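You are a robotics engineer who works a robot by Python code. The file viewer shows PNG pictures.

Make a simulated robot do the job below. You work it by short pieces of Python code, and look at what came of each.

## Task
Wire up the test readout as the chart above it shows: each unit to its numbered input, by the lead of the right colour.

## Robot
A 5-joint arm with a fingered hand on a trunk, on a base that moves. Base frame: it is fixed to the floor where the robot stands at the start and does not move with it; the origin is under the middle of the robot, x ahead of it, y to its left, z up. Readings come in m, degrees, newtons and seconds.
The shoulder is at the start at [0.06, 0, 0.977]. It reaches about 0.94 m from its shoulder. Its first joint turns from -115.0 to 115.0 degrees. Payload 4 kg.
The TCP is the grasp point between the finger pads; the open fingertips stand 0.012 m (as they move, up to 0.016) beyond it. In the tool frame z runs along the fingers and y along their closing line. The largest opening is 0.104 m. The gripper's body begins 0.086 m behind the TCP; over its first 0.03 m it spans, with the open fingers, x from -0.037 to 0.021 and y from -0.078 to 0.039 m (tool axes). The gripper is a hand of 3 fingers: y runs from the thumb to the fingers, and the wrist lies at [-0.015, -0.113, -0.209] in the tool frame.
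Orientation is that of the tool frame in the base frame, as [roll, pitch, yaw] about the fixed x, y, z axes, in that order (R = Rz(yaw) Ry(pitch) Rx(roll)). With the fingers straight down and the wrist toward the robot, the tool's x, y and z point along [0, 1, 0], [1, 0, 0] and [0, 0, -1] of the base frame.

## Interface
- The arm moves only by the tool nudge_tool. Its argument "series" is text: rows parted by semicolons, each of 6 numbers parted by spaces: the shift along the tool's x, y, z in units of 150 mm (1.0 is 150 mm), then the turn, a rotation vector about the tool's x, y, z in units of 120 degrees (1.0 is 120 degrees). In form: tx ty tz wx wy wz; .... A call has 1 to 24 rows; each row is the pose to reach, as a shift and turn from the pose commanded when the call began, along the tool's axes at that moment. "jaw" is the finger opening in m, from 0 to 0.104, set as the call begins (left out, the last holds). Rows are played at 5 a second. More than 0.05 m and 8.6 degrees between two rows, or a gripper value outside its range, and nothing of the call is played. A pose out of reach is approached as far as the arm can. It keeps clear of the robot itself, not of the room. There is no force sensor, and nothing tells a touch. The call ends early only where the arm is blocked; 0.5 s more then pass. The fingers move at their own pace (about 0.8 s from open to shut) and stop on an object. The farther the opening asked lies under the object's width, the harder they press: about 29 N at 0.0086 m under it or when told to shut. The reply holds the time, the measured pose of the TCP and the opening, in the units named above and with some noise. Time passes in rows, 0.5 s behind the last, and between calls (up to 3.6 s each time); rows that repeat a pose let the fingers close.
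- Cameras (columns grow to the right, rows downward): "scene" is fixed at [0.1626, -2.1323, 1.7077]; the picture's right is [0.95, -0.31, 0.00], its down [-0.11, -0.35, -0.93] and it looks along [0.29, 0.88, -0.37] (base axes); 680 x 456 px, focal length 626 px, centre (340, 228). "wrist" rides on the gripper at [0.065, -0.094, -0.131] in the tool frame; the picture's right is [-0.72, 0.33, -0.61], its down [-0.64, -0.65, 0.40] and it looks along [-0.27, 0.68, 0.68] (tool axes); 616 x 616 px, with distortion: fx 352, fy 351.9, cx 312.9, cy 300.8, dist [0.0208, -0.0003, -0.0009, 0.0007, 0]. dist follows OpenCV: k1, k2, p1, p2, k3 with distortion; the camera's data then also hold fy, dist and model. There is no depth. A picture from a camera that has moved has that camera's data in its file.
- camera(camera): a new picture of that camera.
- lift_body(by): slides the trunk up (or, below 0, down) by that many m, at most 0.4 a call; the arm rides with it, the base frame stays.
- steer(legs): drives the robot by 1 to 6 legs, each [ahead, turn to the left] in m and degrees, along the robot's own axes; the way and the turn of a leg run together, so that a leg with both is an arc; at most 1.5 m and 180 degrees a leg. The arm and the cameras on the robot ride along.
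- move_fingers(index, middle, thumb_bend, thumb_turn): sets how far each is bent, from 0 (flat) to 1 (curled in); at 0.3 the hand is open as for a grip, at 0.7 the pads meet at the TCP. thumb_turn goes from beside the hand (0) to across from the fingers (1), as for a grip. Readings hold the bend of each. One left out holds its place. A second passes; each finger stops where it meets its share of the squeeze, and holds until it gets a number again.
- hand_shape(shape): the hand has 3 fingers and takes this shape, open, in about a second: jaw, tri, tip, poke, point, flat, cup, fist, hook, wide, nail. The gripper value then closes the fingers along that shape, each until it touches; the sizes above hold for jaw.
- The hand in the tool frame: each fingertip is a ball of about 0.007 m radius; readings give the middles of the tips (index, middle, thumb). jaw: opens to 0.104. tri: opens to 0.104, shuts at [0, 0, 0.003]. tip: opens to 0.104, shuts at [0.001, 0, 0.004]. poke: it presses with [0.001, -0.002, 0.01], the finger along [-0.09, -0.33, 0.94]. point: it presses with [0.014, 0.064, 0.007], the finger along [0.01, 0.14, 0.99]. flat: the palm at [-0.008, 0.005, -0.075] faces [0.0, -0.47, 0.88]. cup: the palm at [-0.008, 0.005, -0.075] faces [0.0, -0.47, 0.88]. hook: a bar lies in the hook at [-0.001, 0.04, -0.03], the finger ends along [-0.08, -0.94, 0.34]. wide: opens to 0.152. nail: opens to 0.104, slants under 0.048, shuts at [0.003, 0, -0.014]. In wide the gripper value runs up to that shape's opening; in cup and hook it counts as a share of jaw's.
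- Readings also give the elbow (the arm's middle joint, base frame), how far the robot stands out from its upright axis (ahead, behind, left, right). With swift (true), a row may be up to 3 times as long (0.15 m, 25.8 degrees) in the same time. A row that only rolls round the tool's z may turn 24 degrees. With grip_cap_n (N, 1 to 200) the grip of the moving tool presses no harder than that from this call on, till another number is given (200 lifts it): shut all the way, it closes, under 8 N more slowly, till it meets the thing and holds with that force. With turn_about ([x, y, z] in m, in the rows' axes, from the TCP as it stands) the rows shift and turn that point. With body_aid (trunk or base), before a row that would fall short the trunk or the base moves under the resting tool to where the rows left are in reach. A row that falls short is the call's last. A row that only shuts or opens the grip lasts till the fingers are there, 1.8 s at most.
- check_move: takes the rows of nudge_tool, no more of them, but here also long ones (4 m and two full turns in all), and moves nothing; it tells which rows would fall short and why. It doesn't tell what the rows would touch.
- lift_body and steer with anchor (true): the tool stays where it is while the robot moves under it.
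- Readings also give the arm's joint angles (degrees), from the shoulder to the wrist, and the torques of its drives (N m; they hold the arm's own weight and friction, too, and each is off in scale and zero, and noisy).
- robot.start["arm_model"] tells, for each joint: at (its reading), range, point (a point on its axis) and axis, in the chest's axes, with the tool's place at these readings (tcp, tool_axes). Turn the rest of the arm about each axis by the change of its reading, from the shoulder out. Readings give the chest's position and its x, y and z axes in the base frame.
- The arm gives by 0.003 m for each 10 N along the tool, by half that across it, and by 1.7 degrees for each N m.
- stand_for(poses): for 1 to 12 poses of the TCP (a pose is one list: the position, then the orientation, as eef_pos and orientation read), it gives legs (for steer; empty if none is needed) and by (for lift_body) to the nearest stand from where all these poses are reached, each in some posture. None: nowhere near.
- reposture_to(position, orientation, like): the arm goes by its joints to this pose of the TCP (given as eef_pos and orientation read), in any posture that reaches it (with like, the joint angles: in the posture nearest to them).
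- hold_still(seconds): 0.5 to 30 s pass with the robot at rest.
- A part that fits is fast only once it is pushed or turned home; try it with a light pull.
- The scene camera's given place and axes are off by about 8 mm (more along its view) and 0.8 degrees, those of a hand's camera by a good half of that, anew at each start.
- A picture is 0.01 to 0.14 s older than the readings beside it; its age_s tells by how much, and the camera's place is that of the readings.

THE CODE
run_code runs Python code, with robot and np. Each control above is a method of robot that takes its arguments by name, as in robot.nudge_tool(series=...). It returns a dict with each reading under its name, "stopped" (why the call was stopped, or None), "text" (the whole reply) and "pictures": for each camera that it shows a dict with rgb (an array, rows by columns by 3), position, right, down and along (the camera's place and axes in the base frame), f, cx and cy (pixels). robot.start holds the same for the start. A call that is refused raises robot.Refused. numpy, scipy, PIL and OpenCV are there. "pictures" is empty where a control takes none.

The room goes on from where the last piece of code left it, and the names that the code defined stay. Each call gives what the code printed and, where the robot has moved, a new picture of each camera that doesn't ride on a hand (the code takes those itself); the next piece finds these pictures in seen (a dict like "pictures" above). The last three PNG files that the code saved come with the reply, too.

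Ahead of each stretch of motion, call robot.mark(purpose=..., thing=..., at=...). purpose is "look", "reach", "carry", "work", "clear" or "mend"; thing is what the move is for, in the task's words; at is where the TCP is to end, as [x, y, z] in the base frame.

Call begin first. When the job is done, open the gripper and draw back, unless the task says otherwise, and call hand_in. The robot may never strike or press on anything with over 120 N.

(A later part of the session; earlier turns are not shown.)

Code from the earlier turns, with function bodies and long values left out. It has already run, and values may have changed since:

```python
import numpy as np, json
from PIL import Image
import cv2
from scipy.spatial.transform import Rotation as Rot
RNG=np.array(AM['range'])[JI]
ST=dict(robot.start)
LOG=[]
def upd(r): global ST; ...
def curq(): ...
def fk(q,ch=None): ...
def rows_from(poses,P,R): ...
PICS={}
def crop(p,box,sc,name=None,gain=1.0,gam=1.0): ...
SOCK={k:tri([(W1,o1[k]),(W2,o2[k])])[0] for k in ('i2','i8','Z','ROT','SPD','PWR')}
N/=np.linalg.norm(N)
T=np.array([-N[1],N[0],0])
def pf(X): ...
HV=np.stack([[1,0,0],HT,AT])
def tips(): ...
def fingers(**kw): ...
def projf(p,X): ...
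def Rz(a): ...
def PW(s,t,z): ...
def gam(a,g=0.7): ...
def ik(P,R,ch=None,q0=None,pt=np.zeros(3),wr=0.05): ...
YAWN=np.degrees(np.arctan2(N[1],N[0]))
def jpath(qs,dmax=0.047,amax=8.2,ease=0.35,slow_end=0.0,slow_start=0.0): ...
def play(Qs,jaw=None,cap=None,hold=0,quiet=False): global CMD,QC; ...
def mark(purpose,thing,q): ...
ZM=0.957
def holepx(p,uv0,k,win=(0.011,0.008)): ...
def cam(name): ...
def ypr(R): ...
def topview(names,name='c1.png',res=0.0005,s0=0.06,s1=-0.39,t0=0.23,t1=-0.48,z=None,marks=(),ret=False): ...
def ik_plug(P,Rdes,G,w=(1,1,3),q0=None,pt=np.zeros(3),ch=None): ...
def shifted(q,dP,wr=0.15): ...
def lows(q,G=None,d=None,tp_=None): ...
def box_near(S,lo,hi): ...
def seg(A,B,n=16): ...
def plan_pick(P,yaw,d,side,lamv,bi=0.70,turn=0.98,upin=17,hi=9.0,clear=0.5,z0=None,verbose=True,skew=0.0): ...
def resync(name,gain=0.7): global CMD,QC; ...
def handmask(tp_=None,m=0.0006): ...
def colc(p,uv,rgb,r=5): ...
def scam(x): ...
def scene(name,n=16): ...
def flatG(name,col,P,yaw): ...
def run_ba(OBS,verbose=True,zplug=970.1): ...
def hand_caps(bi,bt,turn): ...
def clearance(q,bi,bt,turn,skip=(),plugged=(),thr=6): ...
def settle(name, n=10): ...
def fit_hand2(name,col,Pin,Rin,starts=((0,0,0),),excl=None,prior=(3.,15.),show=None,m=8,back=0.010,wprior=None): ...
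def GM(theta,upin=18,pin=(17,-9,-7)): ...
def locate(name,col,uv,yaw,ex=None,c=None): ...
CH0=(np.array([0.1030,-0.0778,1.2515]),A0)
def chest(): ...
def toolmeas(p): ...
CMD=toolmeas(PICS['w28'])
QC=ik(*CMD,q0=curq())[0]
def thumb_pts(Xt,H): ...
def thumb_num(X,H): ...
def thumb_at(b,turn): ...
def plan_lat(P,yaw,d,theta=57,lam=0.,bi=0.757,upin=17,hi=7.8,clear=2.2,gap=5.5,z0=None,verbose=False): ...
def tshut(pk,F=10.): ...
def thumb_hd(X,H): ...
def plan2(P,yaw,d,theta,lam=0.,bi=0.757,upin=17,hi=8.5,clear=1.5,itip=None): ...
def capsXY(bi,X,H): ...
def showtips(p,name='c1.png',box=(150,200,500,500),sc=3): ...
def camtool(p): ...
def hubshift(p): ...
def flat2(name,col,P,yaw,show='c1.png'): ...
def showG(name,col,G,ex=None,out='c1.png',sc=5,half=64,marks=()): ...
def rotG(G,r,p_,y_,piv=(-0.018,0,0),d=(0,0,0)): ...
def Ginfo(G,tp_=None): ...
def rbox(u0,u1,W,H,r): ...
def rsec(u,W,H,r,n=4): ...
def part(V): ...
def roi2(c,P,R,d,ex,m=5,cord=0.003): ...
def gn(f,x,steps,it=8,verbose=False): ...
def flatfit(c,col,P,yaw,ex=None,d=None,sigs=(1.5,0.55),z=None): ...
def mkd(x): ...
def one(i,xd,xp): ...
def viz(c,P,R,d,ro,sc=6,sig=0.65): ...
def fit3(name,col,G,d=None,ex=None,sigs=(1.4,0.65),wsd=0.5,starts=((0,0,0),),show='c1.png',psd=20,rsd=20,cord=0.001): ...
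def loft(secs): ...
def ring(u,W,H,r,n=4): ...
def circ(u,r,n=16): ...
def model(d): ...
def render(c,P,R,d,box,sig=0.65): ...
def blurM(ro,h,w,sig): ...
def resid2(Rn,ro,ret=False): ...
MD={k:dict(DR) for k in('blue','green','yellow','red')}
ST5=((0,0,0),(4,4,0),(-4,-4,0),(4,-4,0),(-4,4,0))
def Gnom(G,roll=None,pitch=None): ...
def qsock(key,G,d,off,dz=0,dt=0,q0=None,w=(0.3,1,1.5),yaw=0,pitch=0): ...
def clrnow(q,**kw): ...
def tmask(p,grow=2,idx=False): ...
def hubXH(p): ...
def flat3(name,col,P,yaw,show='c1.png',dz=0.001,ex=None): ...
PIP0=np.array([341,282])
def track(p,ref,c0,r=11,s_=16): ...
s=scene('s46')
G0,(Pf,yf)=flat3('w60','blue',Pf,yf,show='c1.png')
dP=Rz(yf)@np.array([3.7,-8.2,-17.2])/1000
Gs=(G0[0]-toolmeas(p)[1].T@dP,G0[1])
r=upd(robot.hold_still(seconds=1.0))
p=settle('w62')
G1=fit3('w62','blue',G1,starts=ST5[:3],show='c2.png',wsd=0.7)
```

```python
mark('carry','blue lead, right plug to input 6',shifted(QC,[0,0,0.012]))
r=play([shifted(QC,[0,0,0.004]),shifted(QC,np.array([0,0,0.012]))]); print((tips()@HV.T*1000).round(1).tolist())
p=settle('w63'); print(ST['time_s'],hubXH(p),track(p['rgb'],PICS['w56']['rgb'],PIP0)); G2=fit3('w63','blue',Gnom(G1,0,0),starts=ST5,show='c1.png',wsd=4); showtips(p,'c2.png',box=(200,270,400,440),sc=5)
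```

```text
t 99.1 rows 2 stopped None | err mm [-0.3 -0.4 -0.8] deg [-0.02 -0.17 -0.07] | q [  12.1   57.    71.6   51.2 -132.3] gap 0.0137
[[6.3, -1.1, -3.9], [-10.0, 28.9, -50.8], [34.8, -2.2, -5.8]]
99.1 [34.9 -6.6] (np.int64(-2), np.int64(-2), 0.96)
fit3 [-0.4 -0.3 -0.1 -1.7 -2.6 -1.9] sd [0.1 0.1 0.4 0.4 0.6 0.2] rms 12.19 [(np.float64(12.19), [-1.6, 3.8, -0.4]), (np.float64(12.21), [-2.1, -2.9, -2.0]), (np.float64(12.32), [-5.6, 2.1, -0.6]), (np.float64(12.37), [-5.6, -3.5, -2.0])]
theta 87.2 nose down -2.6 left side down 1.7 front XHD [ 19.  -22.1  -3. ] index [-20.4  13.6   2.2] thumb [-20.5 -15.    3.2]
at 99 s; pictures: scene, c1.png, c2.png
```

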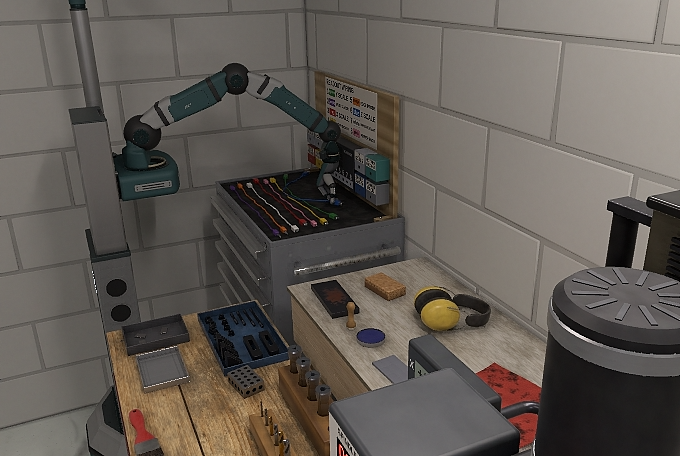

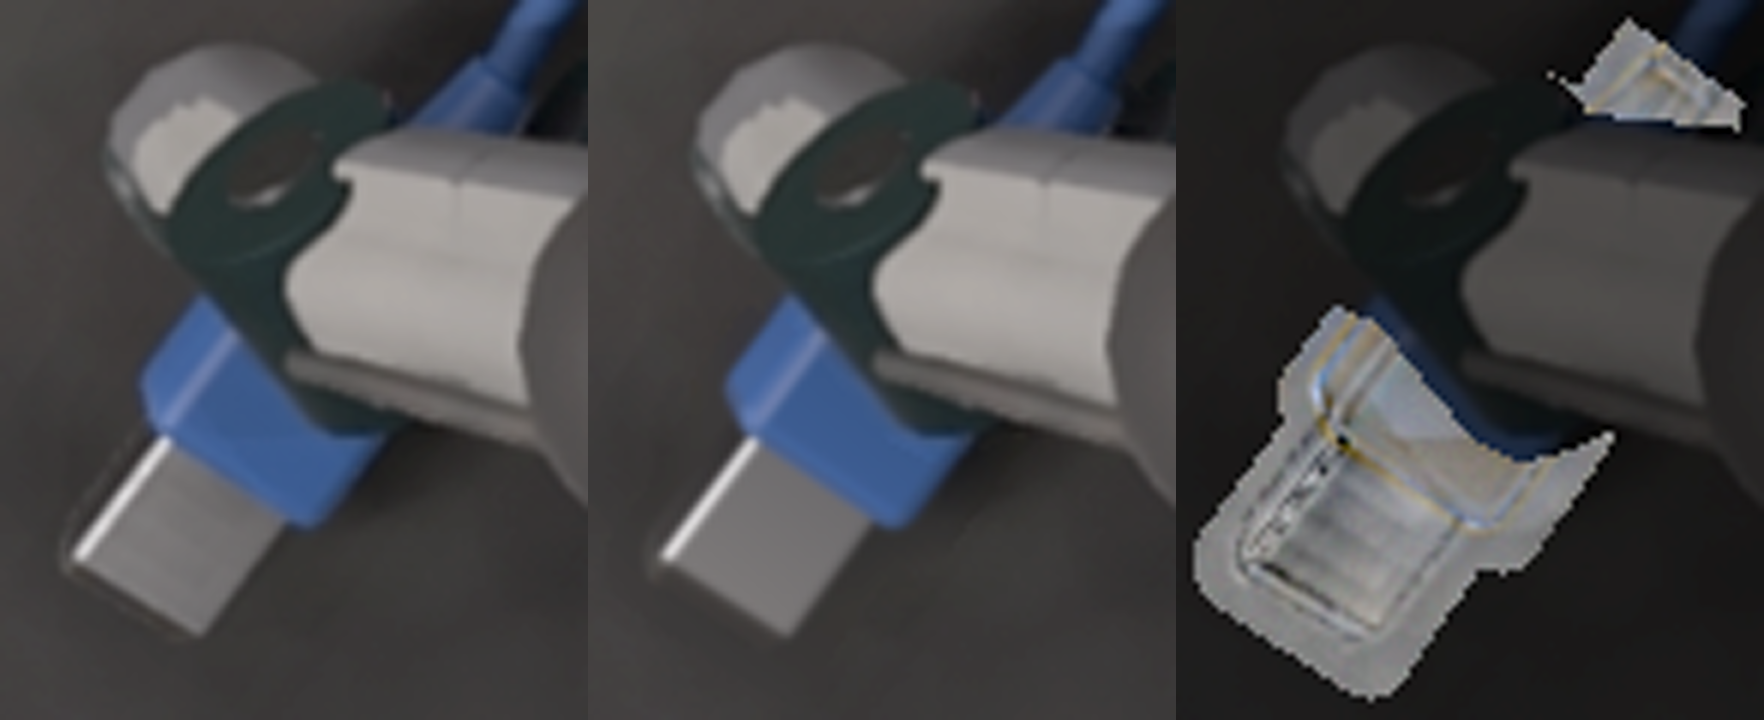

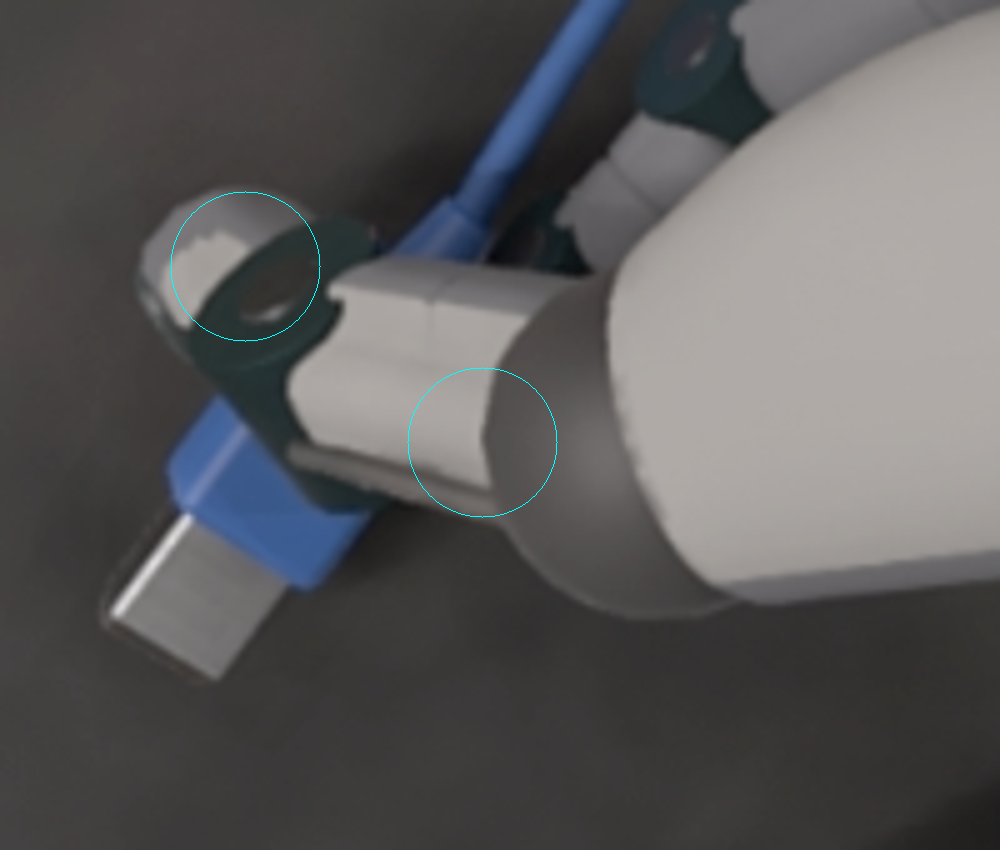

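```python
resync('w63'); Gc=Gnom(G2,2,0); d=MD['blue']
q1,e=ik_plug(PW(-0.125,-0.245,ZM+0.10),Rz(YAWN-35),Gc); print(q1.round(1),e)
qm=shifted(QC,np.array([0,0,0.035])-0.02*N)
mark('carry','blue lead, right plug to input 6',q1); r=play(jpath([QC,qm,q1],slow_start=0.012)); 
p=settle('w64'); G3=fit3('w64','blue',Gc,starts=ST5[:3],show='c1.png',wsd=1)
print(ST['robot x, y, heading'],ST['stands out'])
```

```text
[  11.1   34.3   99.6   45.4 -153.1] [-1.7 -0.7 -0. ]
t 100.7 rows 6 stopped None | err mm [ 1.1 -0.2  0.3] deg [-0.01 -0.08  0.57] | q [  11.1   34.3   99.3   45.5 -153.7] gap 0.0137
fit3 [-0.3  0.   0.1  0.2  0.7  0.7] sd [0.1 0.1 0.3 0.3 0.5 0.2] rms 12.28 [(np.float64(12.29), [1.2, 4.1, 1.8]), (np.float64(12.4), [-4.6, -1.5, 0.4])]
theta 86.6 nose down 0.7 left side down 1.8 front XHD [ 18.8 -21.8  -2. ] index [-20.   13.6   2.1] thumb [-20.6 -14.9   3. ]
[0.0968, -0.0811, 6.6] [0.607, 0.286, 0.326, 0.326]
at 101 s; pictures: scene, c1.png
```

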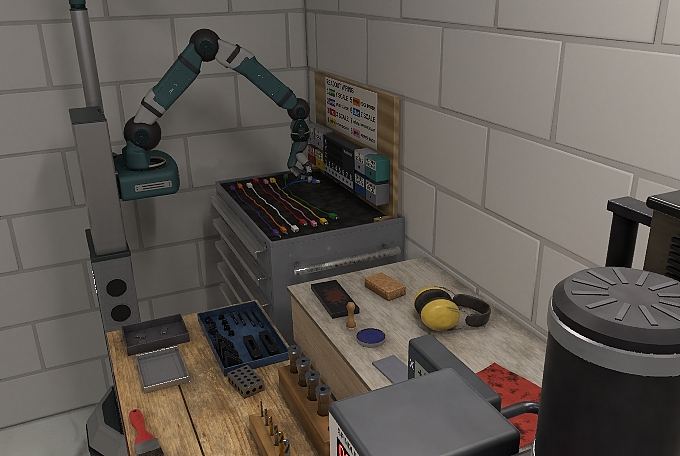

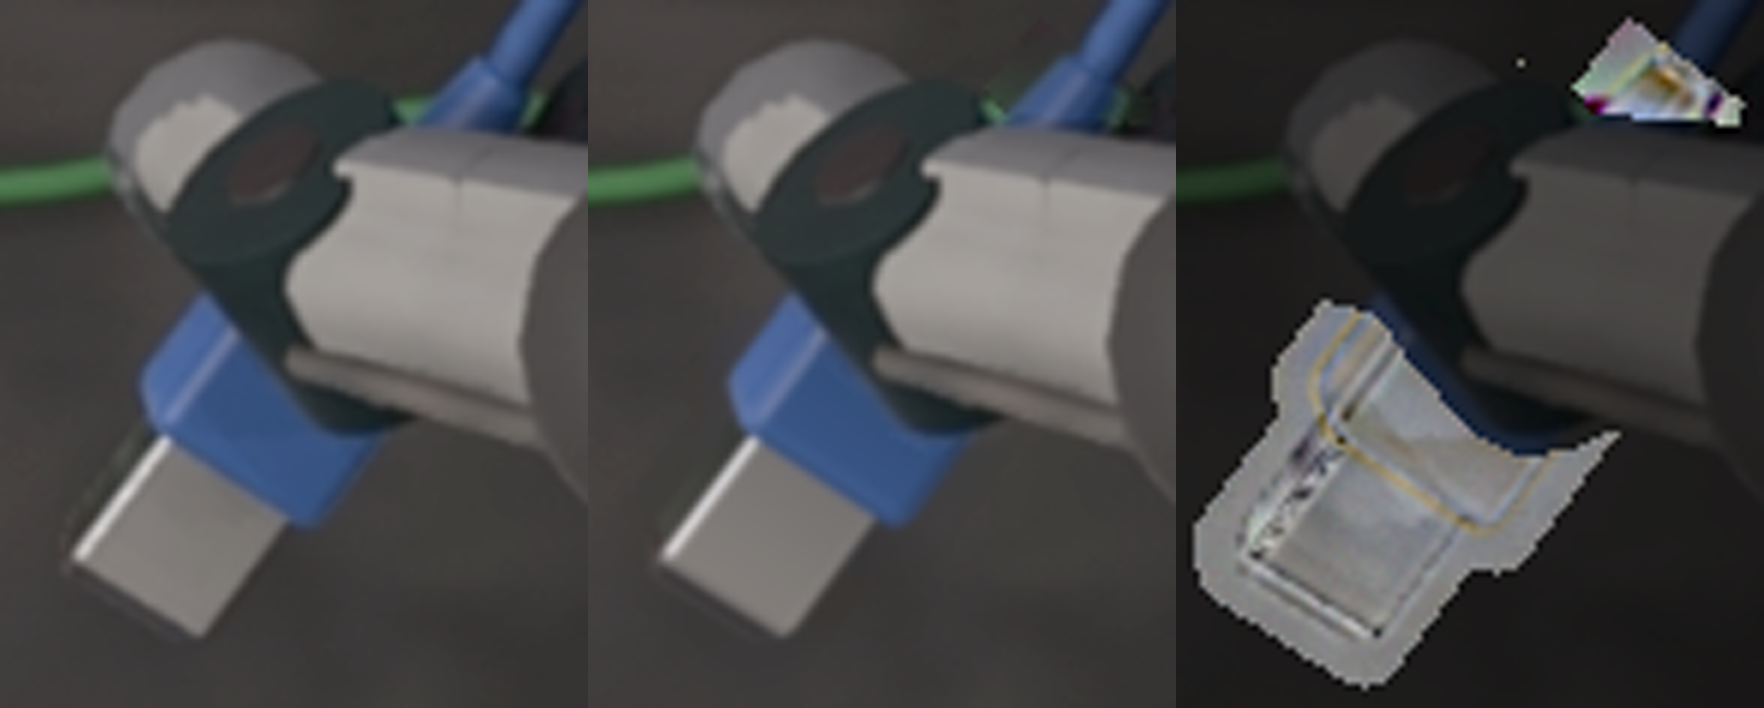

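```python
print(CH0)
robot.mark(purpose='carry',thing='blue lead, right plug to input 6',at=[float(v) for v in CMD[0]])
r=upd(robot.steer(legs=[[-0.2,27],[0,-54],[0.196,27]],anchor=True)); print(r['text'])
p=settle('w65'); Image.fromarray(gam(p['rgb'])).resize((924,924),Image.LANCZOS).save('c2.png')
```

```text
(array([ 0.103 , -0.0778,  1.2515]), array([[ 0.9935, -0.1136,  0.    ],
       [ 0.1136,  0.9935,  0.    ],
       [ 0.    ,  0.    ,  1.    ]]))
time_s: 105.2
eef_pos: [0.6937, -0.1404, 1.0576]
orientation: [-142.2, 0.5, -121.2]
finger_gap: 0.0137
shape: fingers
bend: [0.75, 1.0, 0.73, 0.8]
fingertips: [[0.0063, -0.0032, -0.0025], [-0.01, -0.0075, -0.0579], [0.034, -0.0063, -0.0028]]
joint angles: [31.3, 67.0, 0.0, 38.2, 0.0, 73.9, -149.3]
joint torques: [1.07, -25.96, -1.22, -7.84, -0.09, -0.32, -0.18]
elbow: [0.3117, -0.1067, 1.3502]
trunk travel left (down, up): [-0.764, 0.226]
robot x, y, heading: [-0.0652, -0.1316, 30.7]
stands out: [0.694, 0.286, 0.326, 0.437]
chest position: [-0.0642, -0.1333, 1.2507]
chest axes: [[0.8596, 0.5109, -0.0002], [-0.5109, 0.8596, 0.0001], [0.0002, 0.0001, 1.0]]
cut short: leg 1
at 105 s; pictures: scene, c2.png
```

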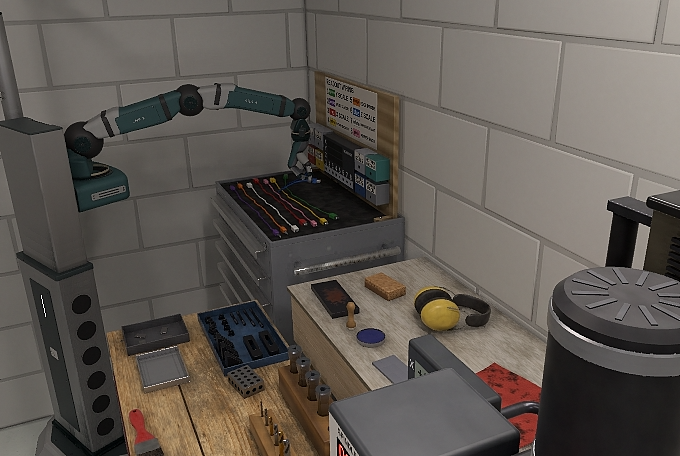

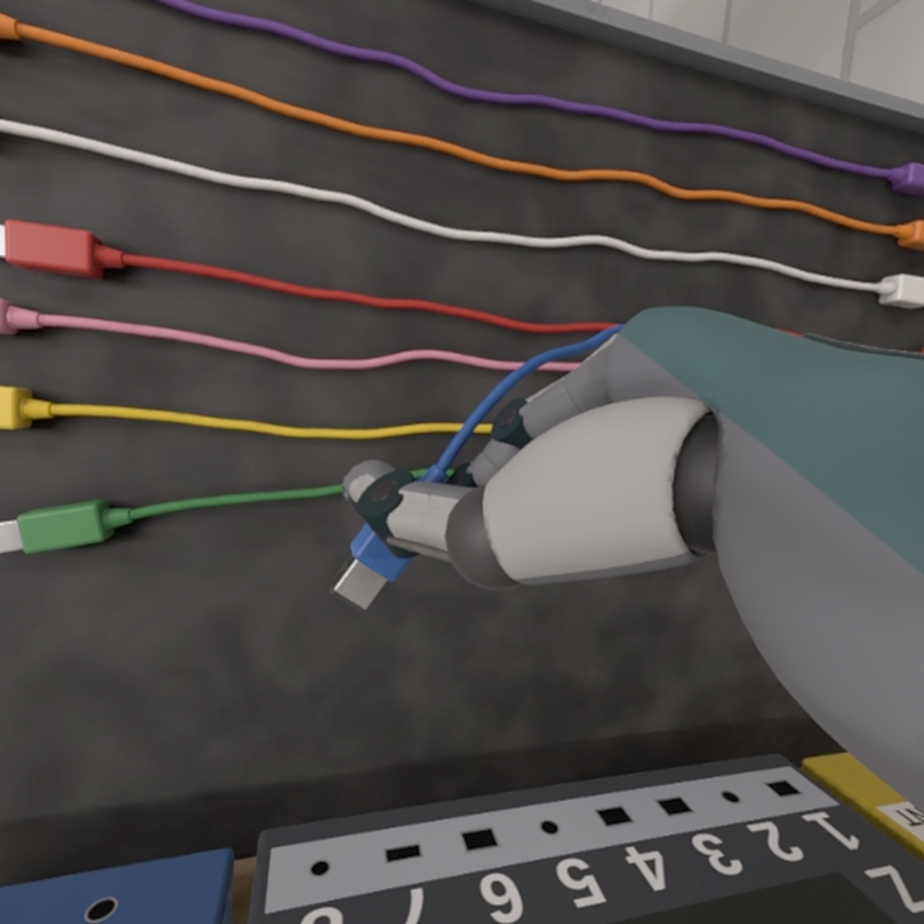

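```python
x,y_,h=ST['robot x, y, heading']; a=pf(np.array([x,y_,0])); a0=pf(np.array([0.0968,-0.0811,0])); print(a,a0,h-YAWN)
ds,dt=a0[0]-0.002-a[0],-0.18-a[1]; ch=np.degrees(np.arctan2(dt,ds)); al=-2*ch; L=np.hypot(ds,dt)*np.radians(al/2)/np.sin(np.radians(al/2)); print(ds,dt,ch,L)
r=upd(robot.steer(legs=[[0,round(2*ch-(h-YAWN),1)],[round(L,3),round(al,1)]],anchor=True)); print(r['text'])
print(pf(np.array(r['robot x, y, heading'][:2]+[0])))
```

```text
[-0.8807 -0.1238  0.    ] [-0.7142 -0.0911  0.    ] 24.489702090167427
0.16451229975650938 -0.05622549763085931 -18.86892926673784 0.1770379185983982
time_s: 120.1
eef_pos: [0.6941, -0.1415, 1.056]
orientation: [-142.1, 0.7, -121.3]
finger_gap: 0.0136
shape: fingers
bend: [0.75, 1.0, 0.73, 0.81]
fingertips: [[0.0063, -0.0032, -0.0025], [-0.01, -0.0075, -0.0579], [0.0347, -0.0053, -0.0029]]
joint angles: [0.0, 34.2, 0.0, 99.7, 0.0, 44.9, -142.4]
joint torques: [0.92, -18.97, -1.33, -6.28, -0.1, -0.32, -0.17]
elbow: [0.389, -0.1437, 1.5085]
trunk travel left (down, up): [-0.764, 0.226]
robot x, y, heading: [0.1106, -0.1699, 6.7]
stands out: [0.608, 0.286, 0.326, 0.326]
chest position: [0.1073, -0.173, 1.2513]
chest axes: [[0.994, 0.1095, 0.0002], [-0.1095, 0.994, 0.0], [-0.0002, 0.0, 1.0]]
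[-0.7101 -0.1809  0.    ]
at 120 s; pictures: scene
```

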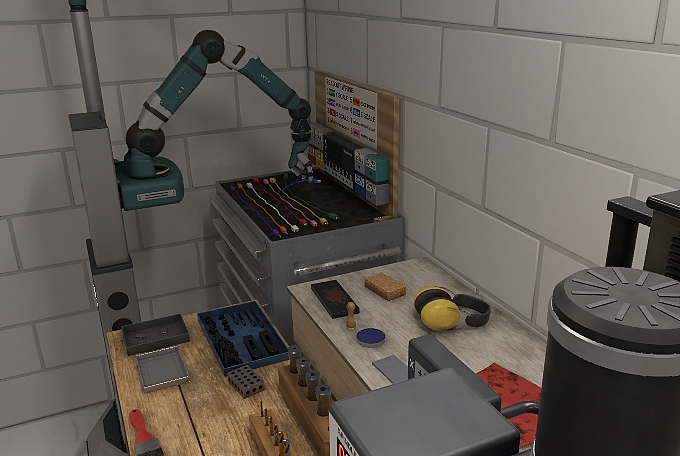

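```python
ILOG=len(LOG)-1
def setch():
    global CH0
    L=LOG[ILOG:]; c=np.mean([l['chest position'] for l in L],0); h=np.mean([np.degrees(np.arctan2(l['chest axes'][0][1],l['chest axes'][0][0])) for l in L]); CH0=(c,Rz(h)); return c.round(4),round(h,2)
print(setch()); p=settle('w66'); Pm,Rm=toolmeas(p); print(((fk(curq())[0]-Pm)*1000).round(1),((camtool(p)[0]-Pm)*1000).round(1),((np.array(ST['eef_pos'])-Pm)*1000).round(1),((CMD[0]-Pm)*1000).round(1),Rot.from_matrix(CMD[1]@Rm.T).as_rotvec(degrees=True).round(2))
QC=curq(); resync('w66',gain=1.0); c=cam('w66')
def holes(c,keys):
    for k in keys:
        uv=projf(c,SOCK[k])[0]; uv2,x=holepx(c,uv,k); print(k,uv.round(1),(uv2-uv).round(2),x.round(1))
holes(c,['i8','i7','i6','i5','i4','i3'])
G3=fit3('w66','blue',G3,starts=ST5[:3],show='c1.png',wsd=1)
Gc=Gnom(G3,3,0); q4,e4=qsock('i6',Gc,d,0.012,q0=QC+[0,10,-15,5,-25]); print(q4.round(1),e4); qe=qsock('i6',Gc,d,-0.0128,q0=q4)[0]; print(clrnow(qe,thr=12))
```

```text
(array([ 0.1073, -0.173 ,  1.2513]), np.float64(6.29))
settled after 5
[ 0.2 -0.8  0.3] [-0.2  0.8  0.6] [ 0.  -0.2 -0.8] [-3.8 -1.3  0.7] [-0.22  0.34 -0.15]
i8 [213.5 574.7] [ 1.02 -0.45] [ 0.5 -0.2  6.4  8.4]
i7 [269.  564.7] [ 0.82 -0.42] [ 0.5 -0.2 13.2  5.6]
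i6 [319.6 555.7] [ 0.82 -0.56] [ 0.6 -0.3 12.8  8.8]
i5 [366.2 547.6] [ 0.71 -0.39] [ 0.6 -0.2  7.2  8.4]
i4 [409.2 540.3] [ 0.7  -0.51] [ 0.7 -0.3 12.8  8.8]
i3 [449.2 533.7] [ 0.65 -0.47] [ 0.7 -0.3 12.8  8.8]
fit3 [-0.   0.2 -0.3  0.2 -0.7  0.9] sd [0.1 0.1 0.3 0.3 0.5 0.2] rms 12.41 [(np.float64(12.43), [1.3, 2.2, 1.8]), (np.float64(12.53), [-3.7, -3.0, 0.5])]
theta 85.7 nose down 0.0 left side down 1.5 front XHD [ 18.3 -21.8  -2. ] index [-19.8  13.5   2.3] thumb [-20.5 -15.    3.1]
[  -3.2   47.3   81.    51.7 -171.5] [-3.  0. -1.]
[(8.9, 'th3', 'units'), (11.7, 'idx1', 'units'), (11.9, 'th1', 'units')]
at 120 s; pictures: c1.png
```

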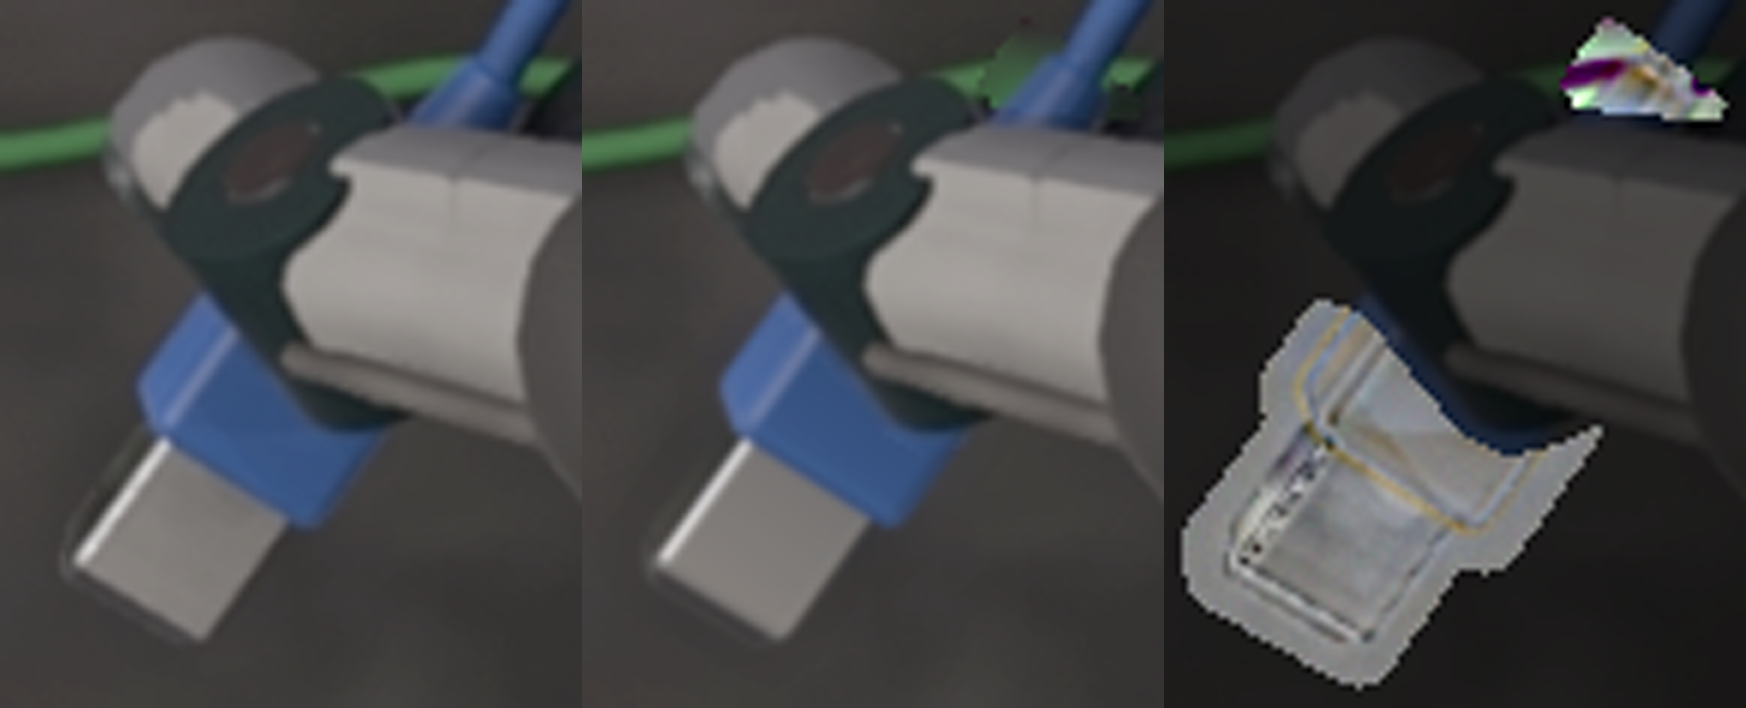

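```python
RNG[4]=[-171.3,171.3]
q4,e4=qsock('i6',Gc,d,0.012,q0=q4); q3,_=qsock('i6',Gc,d,0.05,dz=0.008,dt=-0.012,q0=q4,yaw=-10); qe=qsock('i6',Gc,d,-0.0128,q0=q4)[0]; print(q4.round(1),e4)
Qs=jpath([QC,q3,q4],slow_end=0.012)
ck=robot.check_move(series=rows_from([fk(q) for q in Qs+[qe]],*CMD)); print(ck['text'])
```

```text
[  -3.2   47.4   80.9   51.8 -170.8] [-3.   0.1 -1.6]
every row is in reach
fingertips at the last pose, as now bent (base frame): [[0.796, -0.09, 1.032], [0.766, -0.074, 1.079], [0.798, -0.118, 1.033]]
at 120 s; pictures: scene
```

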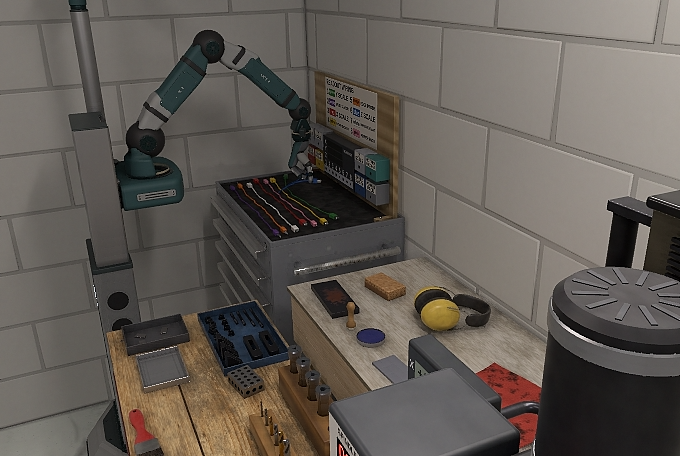

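```python
print('pred',[(fk(qe)[0]+fk(qe)[1]@t).round(4).tolist() for t in tips()])
mark('carry','blue lead, right plug to input 6',q4); r=play(Qs); print(r['joint torques']); setch()
p=settle('w67'); c=cam('w67'); holes(c,['i8','i7','i6','i5','i4'])
G4=fit3('w67','blue',G3,starts=ST5[:3],show='c1.png',wsd=1)
def align(name,key,G,col,out='c2.png',refine=True):
    p=PICS[name]; c=cam(name); Pt,Rt=toolmeas(p); d=MD[col]; tip=Pt+Rt@(G[0]+G[1]@[d['Ln'],0,0]); S=SOCK[key]
    e=pf(tip)-pf(S); print('tip - socket (s,t,z) mm',(e*1000).round(1),'plug ypr',ypr(Rz(YAWN).T@Rt@G[1]))
    w,h=HOLE[col]; rect=S+np.array([[-1,-1],[1,-1],[1,1],[-1,1]])*[w/2,h/2]@np.array([T,[0,0,1]])
    showG(name,col,G,None,out,sc=5,half=64,marks=[projf(c,rect)]); return e
HOLE={k:(.0131,.0089) for k in('blue','green','yellow','red')}; HOLE.update(white=(.0137,.0055),pink=(.0065,.0065),orange=(.0073,.0073),purple=(.0073,.0073))
e=align('w67','i6',Gnom(G4,3,0),'blue')
```

```text
pred [[0.7967, -0.0897, 1.0319], [0.7667, -0.0735, 1.0787], [0.7982, -0.1181, 1.0335]]
t 121.5 rows 6 stopped None | err mm [-0.8  0.3 -0. ] deg [-0.08  0.36 -0.07] | q [  -3.2   47.4   80.7   52.3 -170.7] gap 0.0136
[1.45, -22.22, -1.34, -7.09, -0.1, -0.35, -0.22]
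settled after 6
i8 [ 82.7 353.1] [-0.81 -0.24] [-0.3  0.2  6.4  8.4]
i7 [153.  390.4] [-0.64 -0.13] [-0.3  0.2 13.3  4.9]
i6 [215.2 423.6] [-0.25 -0.15] [-0.1 -0.  13.   8.5]
i5 [270.8 453.5] [-0.24  0.13] [-0.2  0.3  7.1  8.4]
i4 [321.1 480.7] [-0.03  0.08] [-0.1  0.1 12.9  8.6]
fit3 [-0.  -0.1  0.4  0.1  2.2  0.6] sd [0.1 0.1 0.3 0.4 0.6 0.2] rms 12.01 [(np.float64(12.02), [-0.7, 0.7, 0.1]), (np.float64(12.09), [-5.3, 0.6, 0.4])]
theta 85.2 nose down 2.3 left side down 1.4 front XHD [ 18.2 -21.7  -1.6] index [-19.7  13.5   1.9] thumb [-20.7 -14.9   2.7]
tip - socket (s,t,z) mm [-12.3   0.    0.3] plug ypr [-1.2  0.4 -3. ]
at 122 s; pictures: scene, c1.png, c2.png
```

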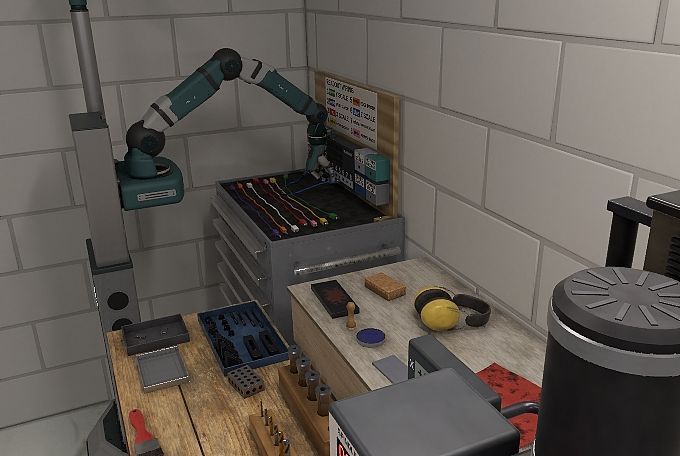

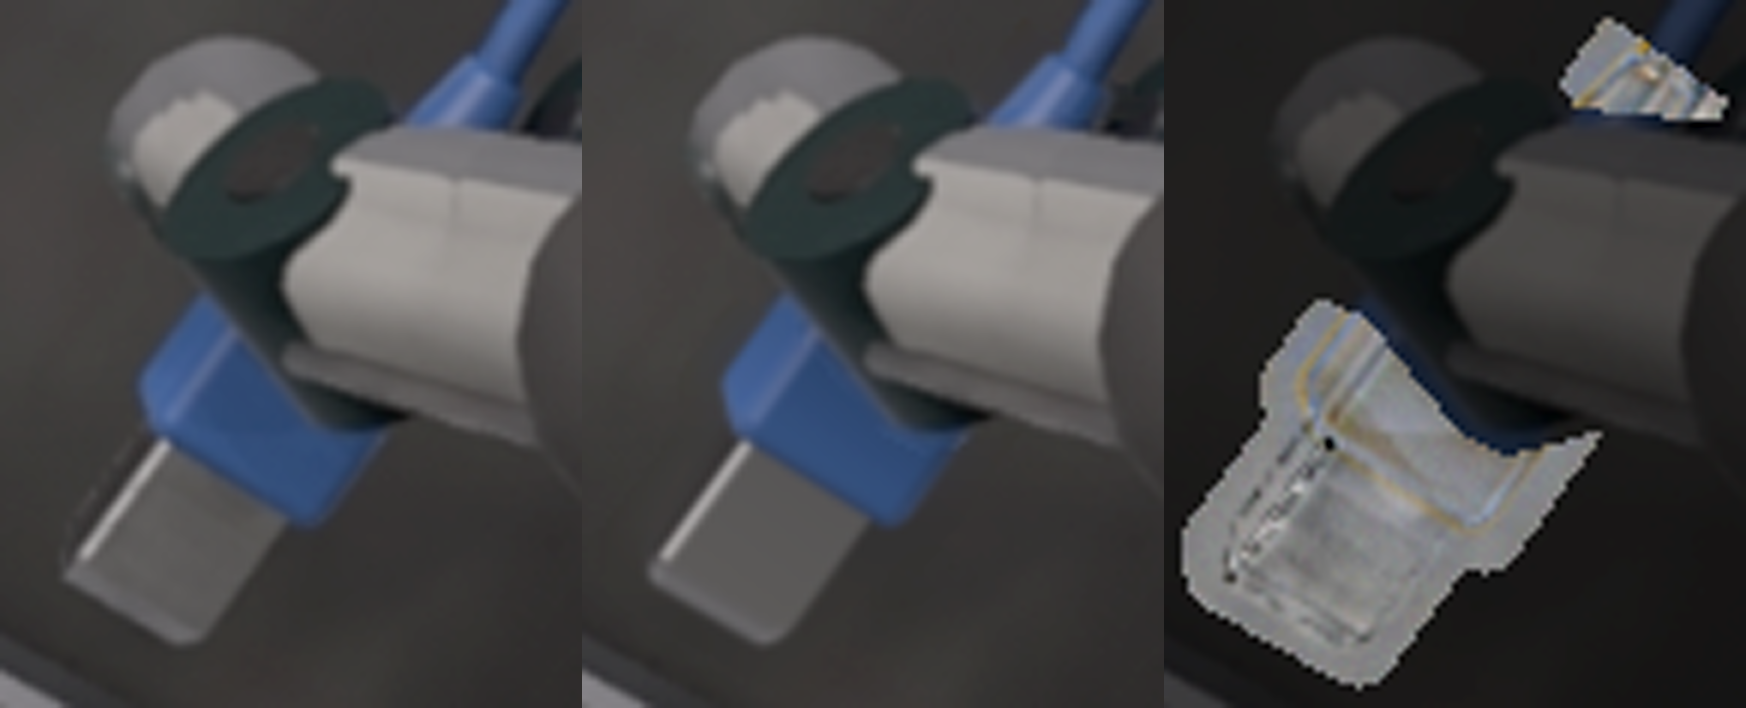

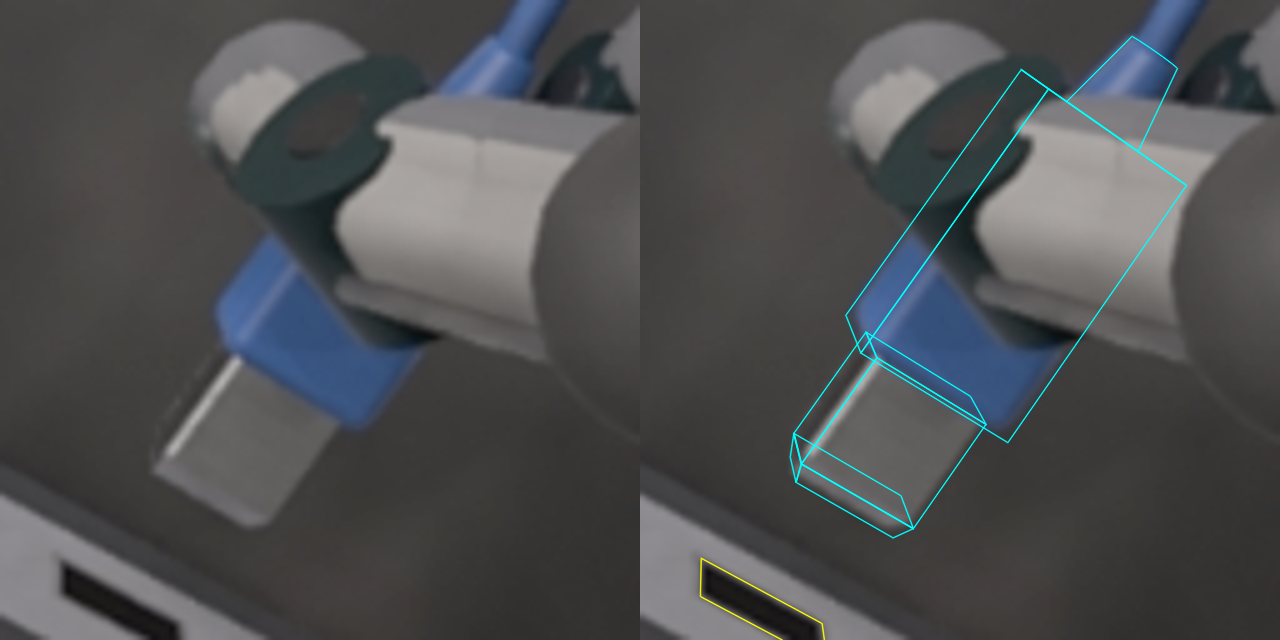

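```python
def qmove(dP,q=None):
    q=QC if q is None else q; P,R=fk(q); pt=G4[0]+G4[1]@[0.012,0,0]
    return ik(P+R@pt+np.array(dP,float),R,q0=q,pt=pt,wr=0.1)[0]
mark('work','blue plug into input 6',qmove(0.025*N))
r=play([qmove(x*N) for x in(0.007,0.0115,0.014,0.0163)]); print(r['joint torques'],(tips()@HV.T*1000).round(1).tolist())
p=settle('w68'); print(hubXH(p)); e=align('w68','i6',Gnom(G4,3,0),'blue')
```

```text
t 122.6 rows 4 stopped None | err mm [-0.6 -0.7 -0.3] deg [-0.02  0.26 -0.08] | q [  -3.1   50.    75.8   54.5 -170.8] gap 0.0134
[0.88, -23.45, -1.3, -7.65, -0.1, -0.75, -0.22] [[6.3, -1.1, -3.9], [-10.0, 28.9, -50.8], [33.8, -1.4, -4.8]]
settled after 3
[34.2 -5.3]
tip - socket (s,t,z) mm [ 4.1  0.  -0. ] plug ypr [-1.3  0.3 -3. ]
at 123 s; pictures: scene, c2.png
```

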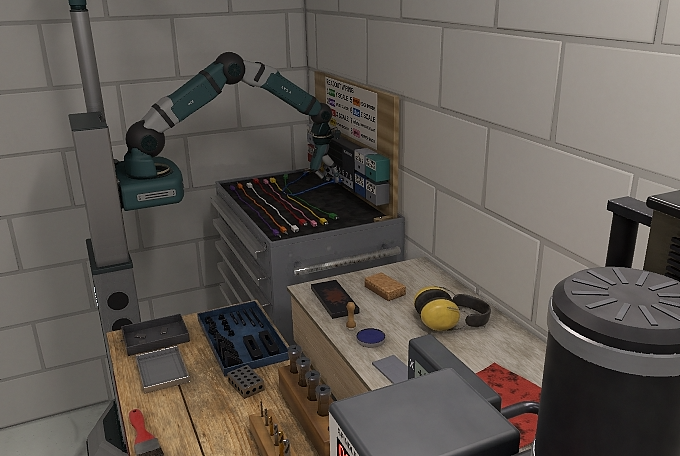

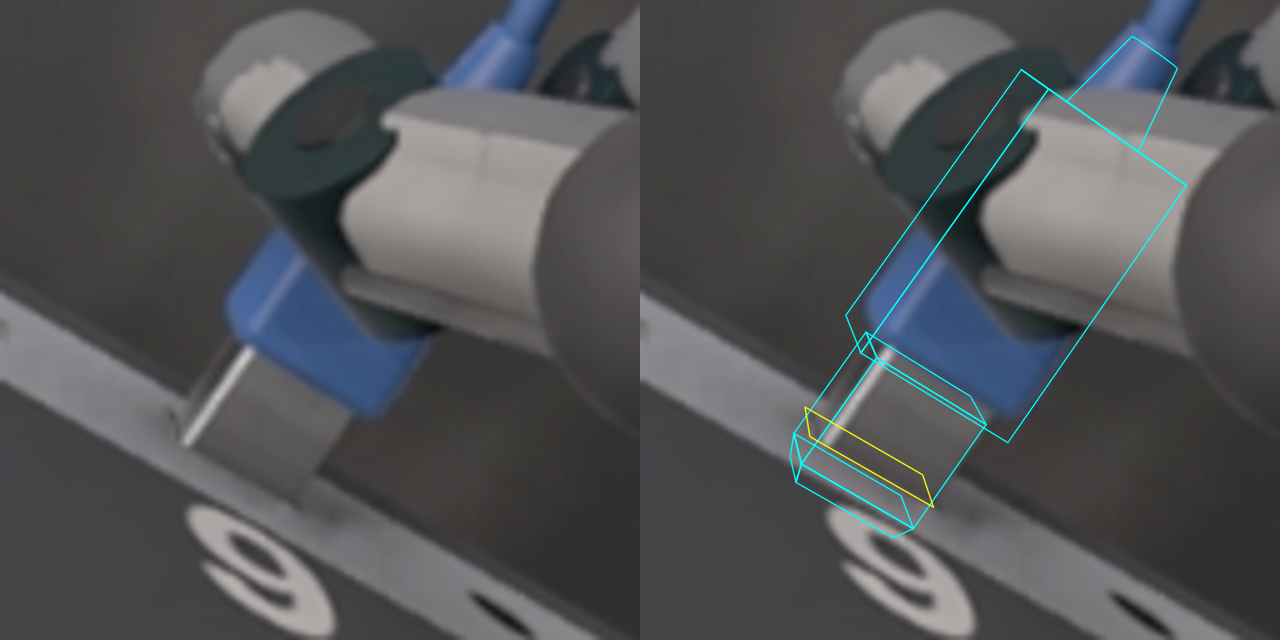

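```python
r=play([qmove(x*N) for x in(0.003,0.006)]); print(r['joint torques'],(tips()@HV.T*1000).round(1).tolist())
p=settle('w69'); print(hubXH(p)); e=align('w69','i6',Gnom(G4,3,0),'blue')
```

```text
t 123.3 rows 2 stopped None | err mm [-1.4 -1.2  0.5] deg [-0.02  0.21 -0.15] | q [  -3.    50.7   74.3   55.3 -170.7] gap 0.0136
[1.1, -24.36, -1.3, -8.32, -0.11, -1.16, -0.31] [[6.3, -1.1, -3.9], [-10.0, 28.9, -50.8], [33.9, 1.3, -4.8]]
settled after 5
[33.9 -4.1]
tip - socket (s,t,z) mm [ 9.3 -0.4  0.5] plug ypr [-1.3  0.3 -3. ]
at 123 s; pictures: scene, c2.png
```

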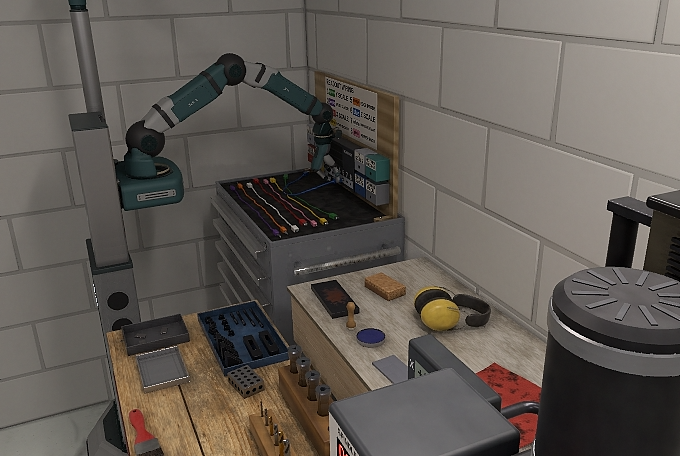

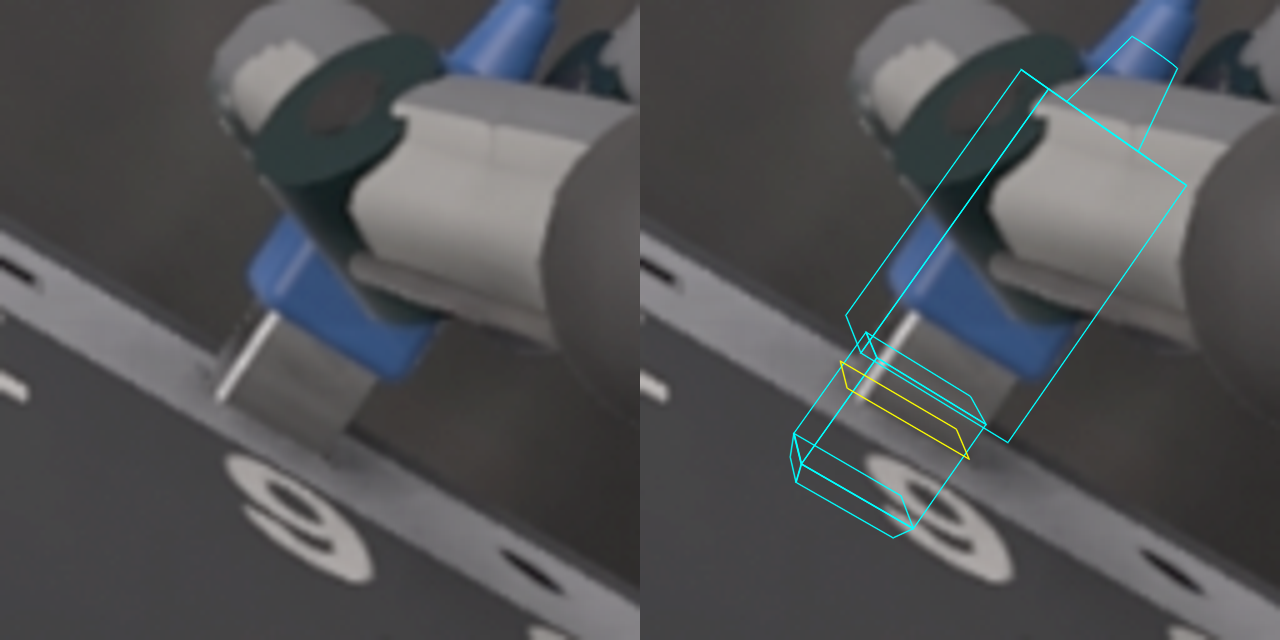

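```python
def panelmask(name,key,s_=-0.002):
    c=cam(name); S=SOCK[key]; M=np.zeros((616,616),np.uint8)
    Q=np.array([S+s_*N+a*T+[0,0,b] for a,b in((-.04,0.004),(.04,0.004),(.04,.06),(-.04,.06))]); cv2.fillPoly(M,[np.round(projf(c,Q)).astype(np.int32)],1)
    return M
for nm,du in(('w68',-1.6),('w69',-5.5)):
    c=cam(nm); ex=tmask(PICS[nm],1); S=SOCK['i6']; Q=np.array([S+a*T+[0,0,b] for a,b in((-.04,-.024),(.04,-.024),(.04,.06),(-.04,.06))]); M=np.zeros((616,616),np.uint8); cv2.fillPoly(M,[np.round(projf(c,Q)).astype(np.int32)],1)
    Gx=fit3(nm,'blue',rotG(Gnom(G4,2,1),0,0,0,d=(du,0,0)),ex=ex|M,starts=ST5[:3],show=None,wsd=1); align(nm,'i6',Gx,'blue','c3.png'); holes(c,['i8','i7','i5','i4'])
Image.fromarray(np.hstack([np.array(crop(PICS[n],b,10,gam=0.6,gain=1.3)) for n,b in(('w68',(205,355,275,425)),('w69',(211,346,281,416)))])).save('c1.png')
s=scene('s47'); crop(s,(312,165,352,195),24,'c2.png',gam=0.7)
```

```text
fit3 [ 0.4  0.1 -0.4  0.5 -3.3  0.2] sd [0.1 0.1 0.5 0.5 1.  0.3] rms 15.12 [(np.float64(15.12), [0.4, -3.2, 0.2]), (np.float64(15.17), [-3.2, -4.2, 0.4])]
theta 84.9 nose down -2.3 left side down 1.5 front XHD [ 18.1 -20.5  -2.7] index [-18.2  13.4   2.3] thumb [-20.3 -14.    2.6]
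tip - socket (s,t,z) mm [2.9 0.3 0.9] plug ypr [-1.  -2.  -1.5]
i8 [107.7 319.5] [1.53 1.37] [0.9 0.8 6.3 8.4]
i7 [175.8 358.3] [1.19 1.16] [ 0.6  0.8 13.1  4.2]
i5 [290.3 423.9] [0.59 0.8 ] [0.1 0.8 7.2 8.4]
i4 [339.2 452.1] [0.89 0.66] [ 0.5  0.3 12.9  8.2]
fit3 [ 0.5 -0.2 -0.3  0.7 -3.7  0.8] sd [0.1 0.1 0.5 0.8 1.2 0.4] rms 16.10 [(np.float64(16.12), [1.3, -2.0, 1.4]), (np.float64(16.17), [-3.0, -6.5, 0.5])]
theta 84.2 nose down -2.7 left side down 1.3 front XHD [ 18.5 -16.7  -2.9] index [-14.3  13.7   2. ] thumb [-19.4 -13.6   2.5]
tip - socket (s,t,z) mm [4.2 0.  1.7] plug ypr [-0.4 -2.4 -1.2]
i8 [116.6 309.8] [0.82 1.74] [0.9 2.2 6.1 8.4]
i7 [183.7 348.7] [0.68 1.62] [ 0.5  2.2 13.2  3.7]
i5 [296.7 414.6] [0.15 1.23] [-0.6  2.3  6.9  8.4]
i4 [345. 443.] [0.4  1.03] [-0.6  1.7 13.4  8.5]
at 123 s; pictures: c3.png, c1.png, c2.png
```

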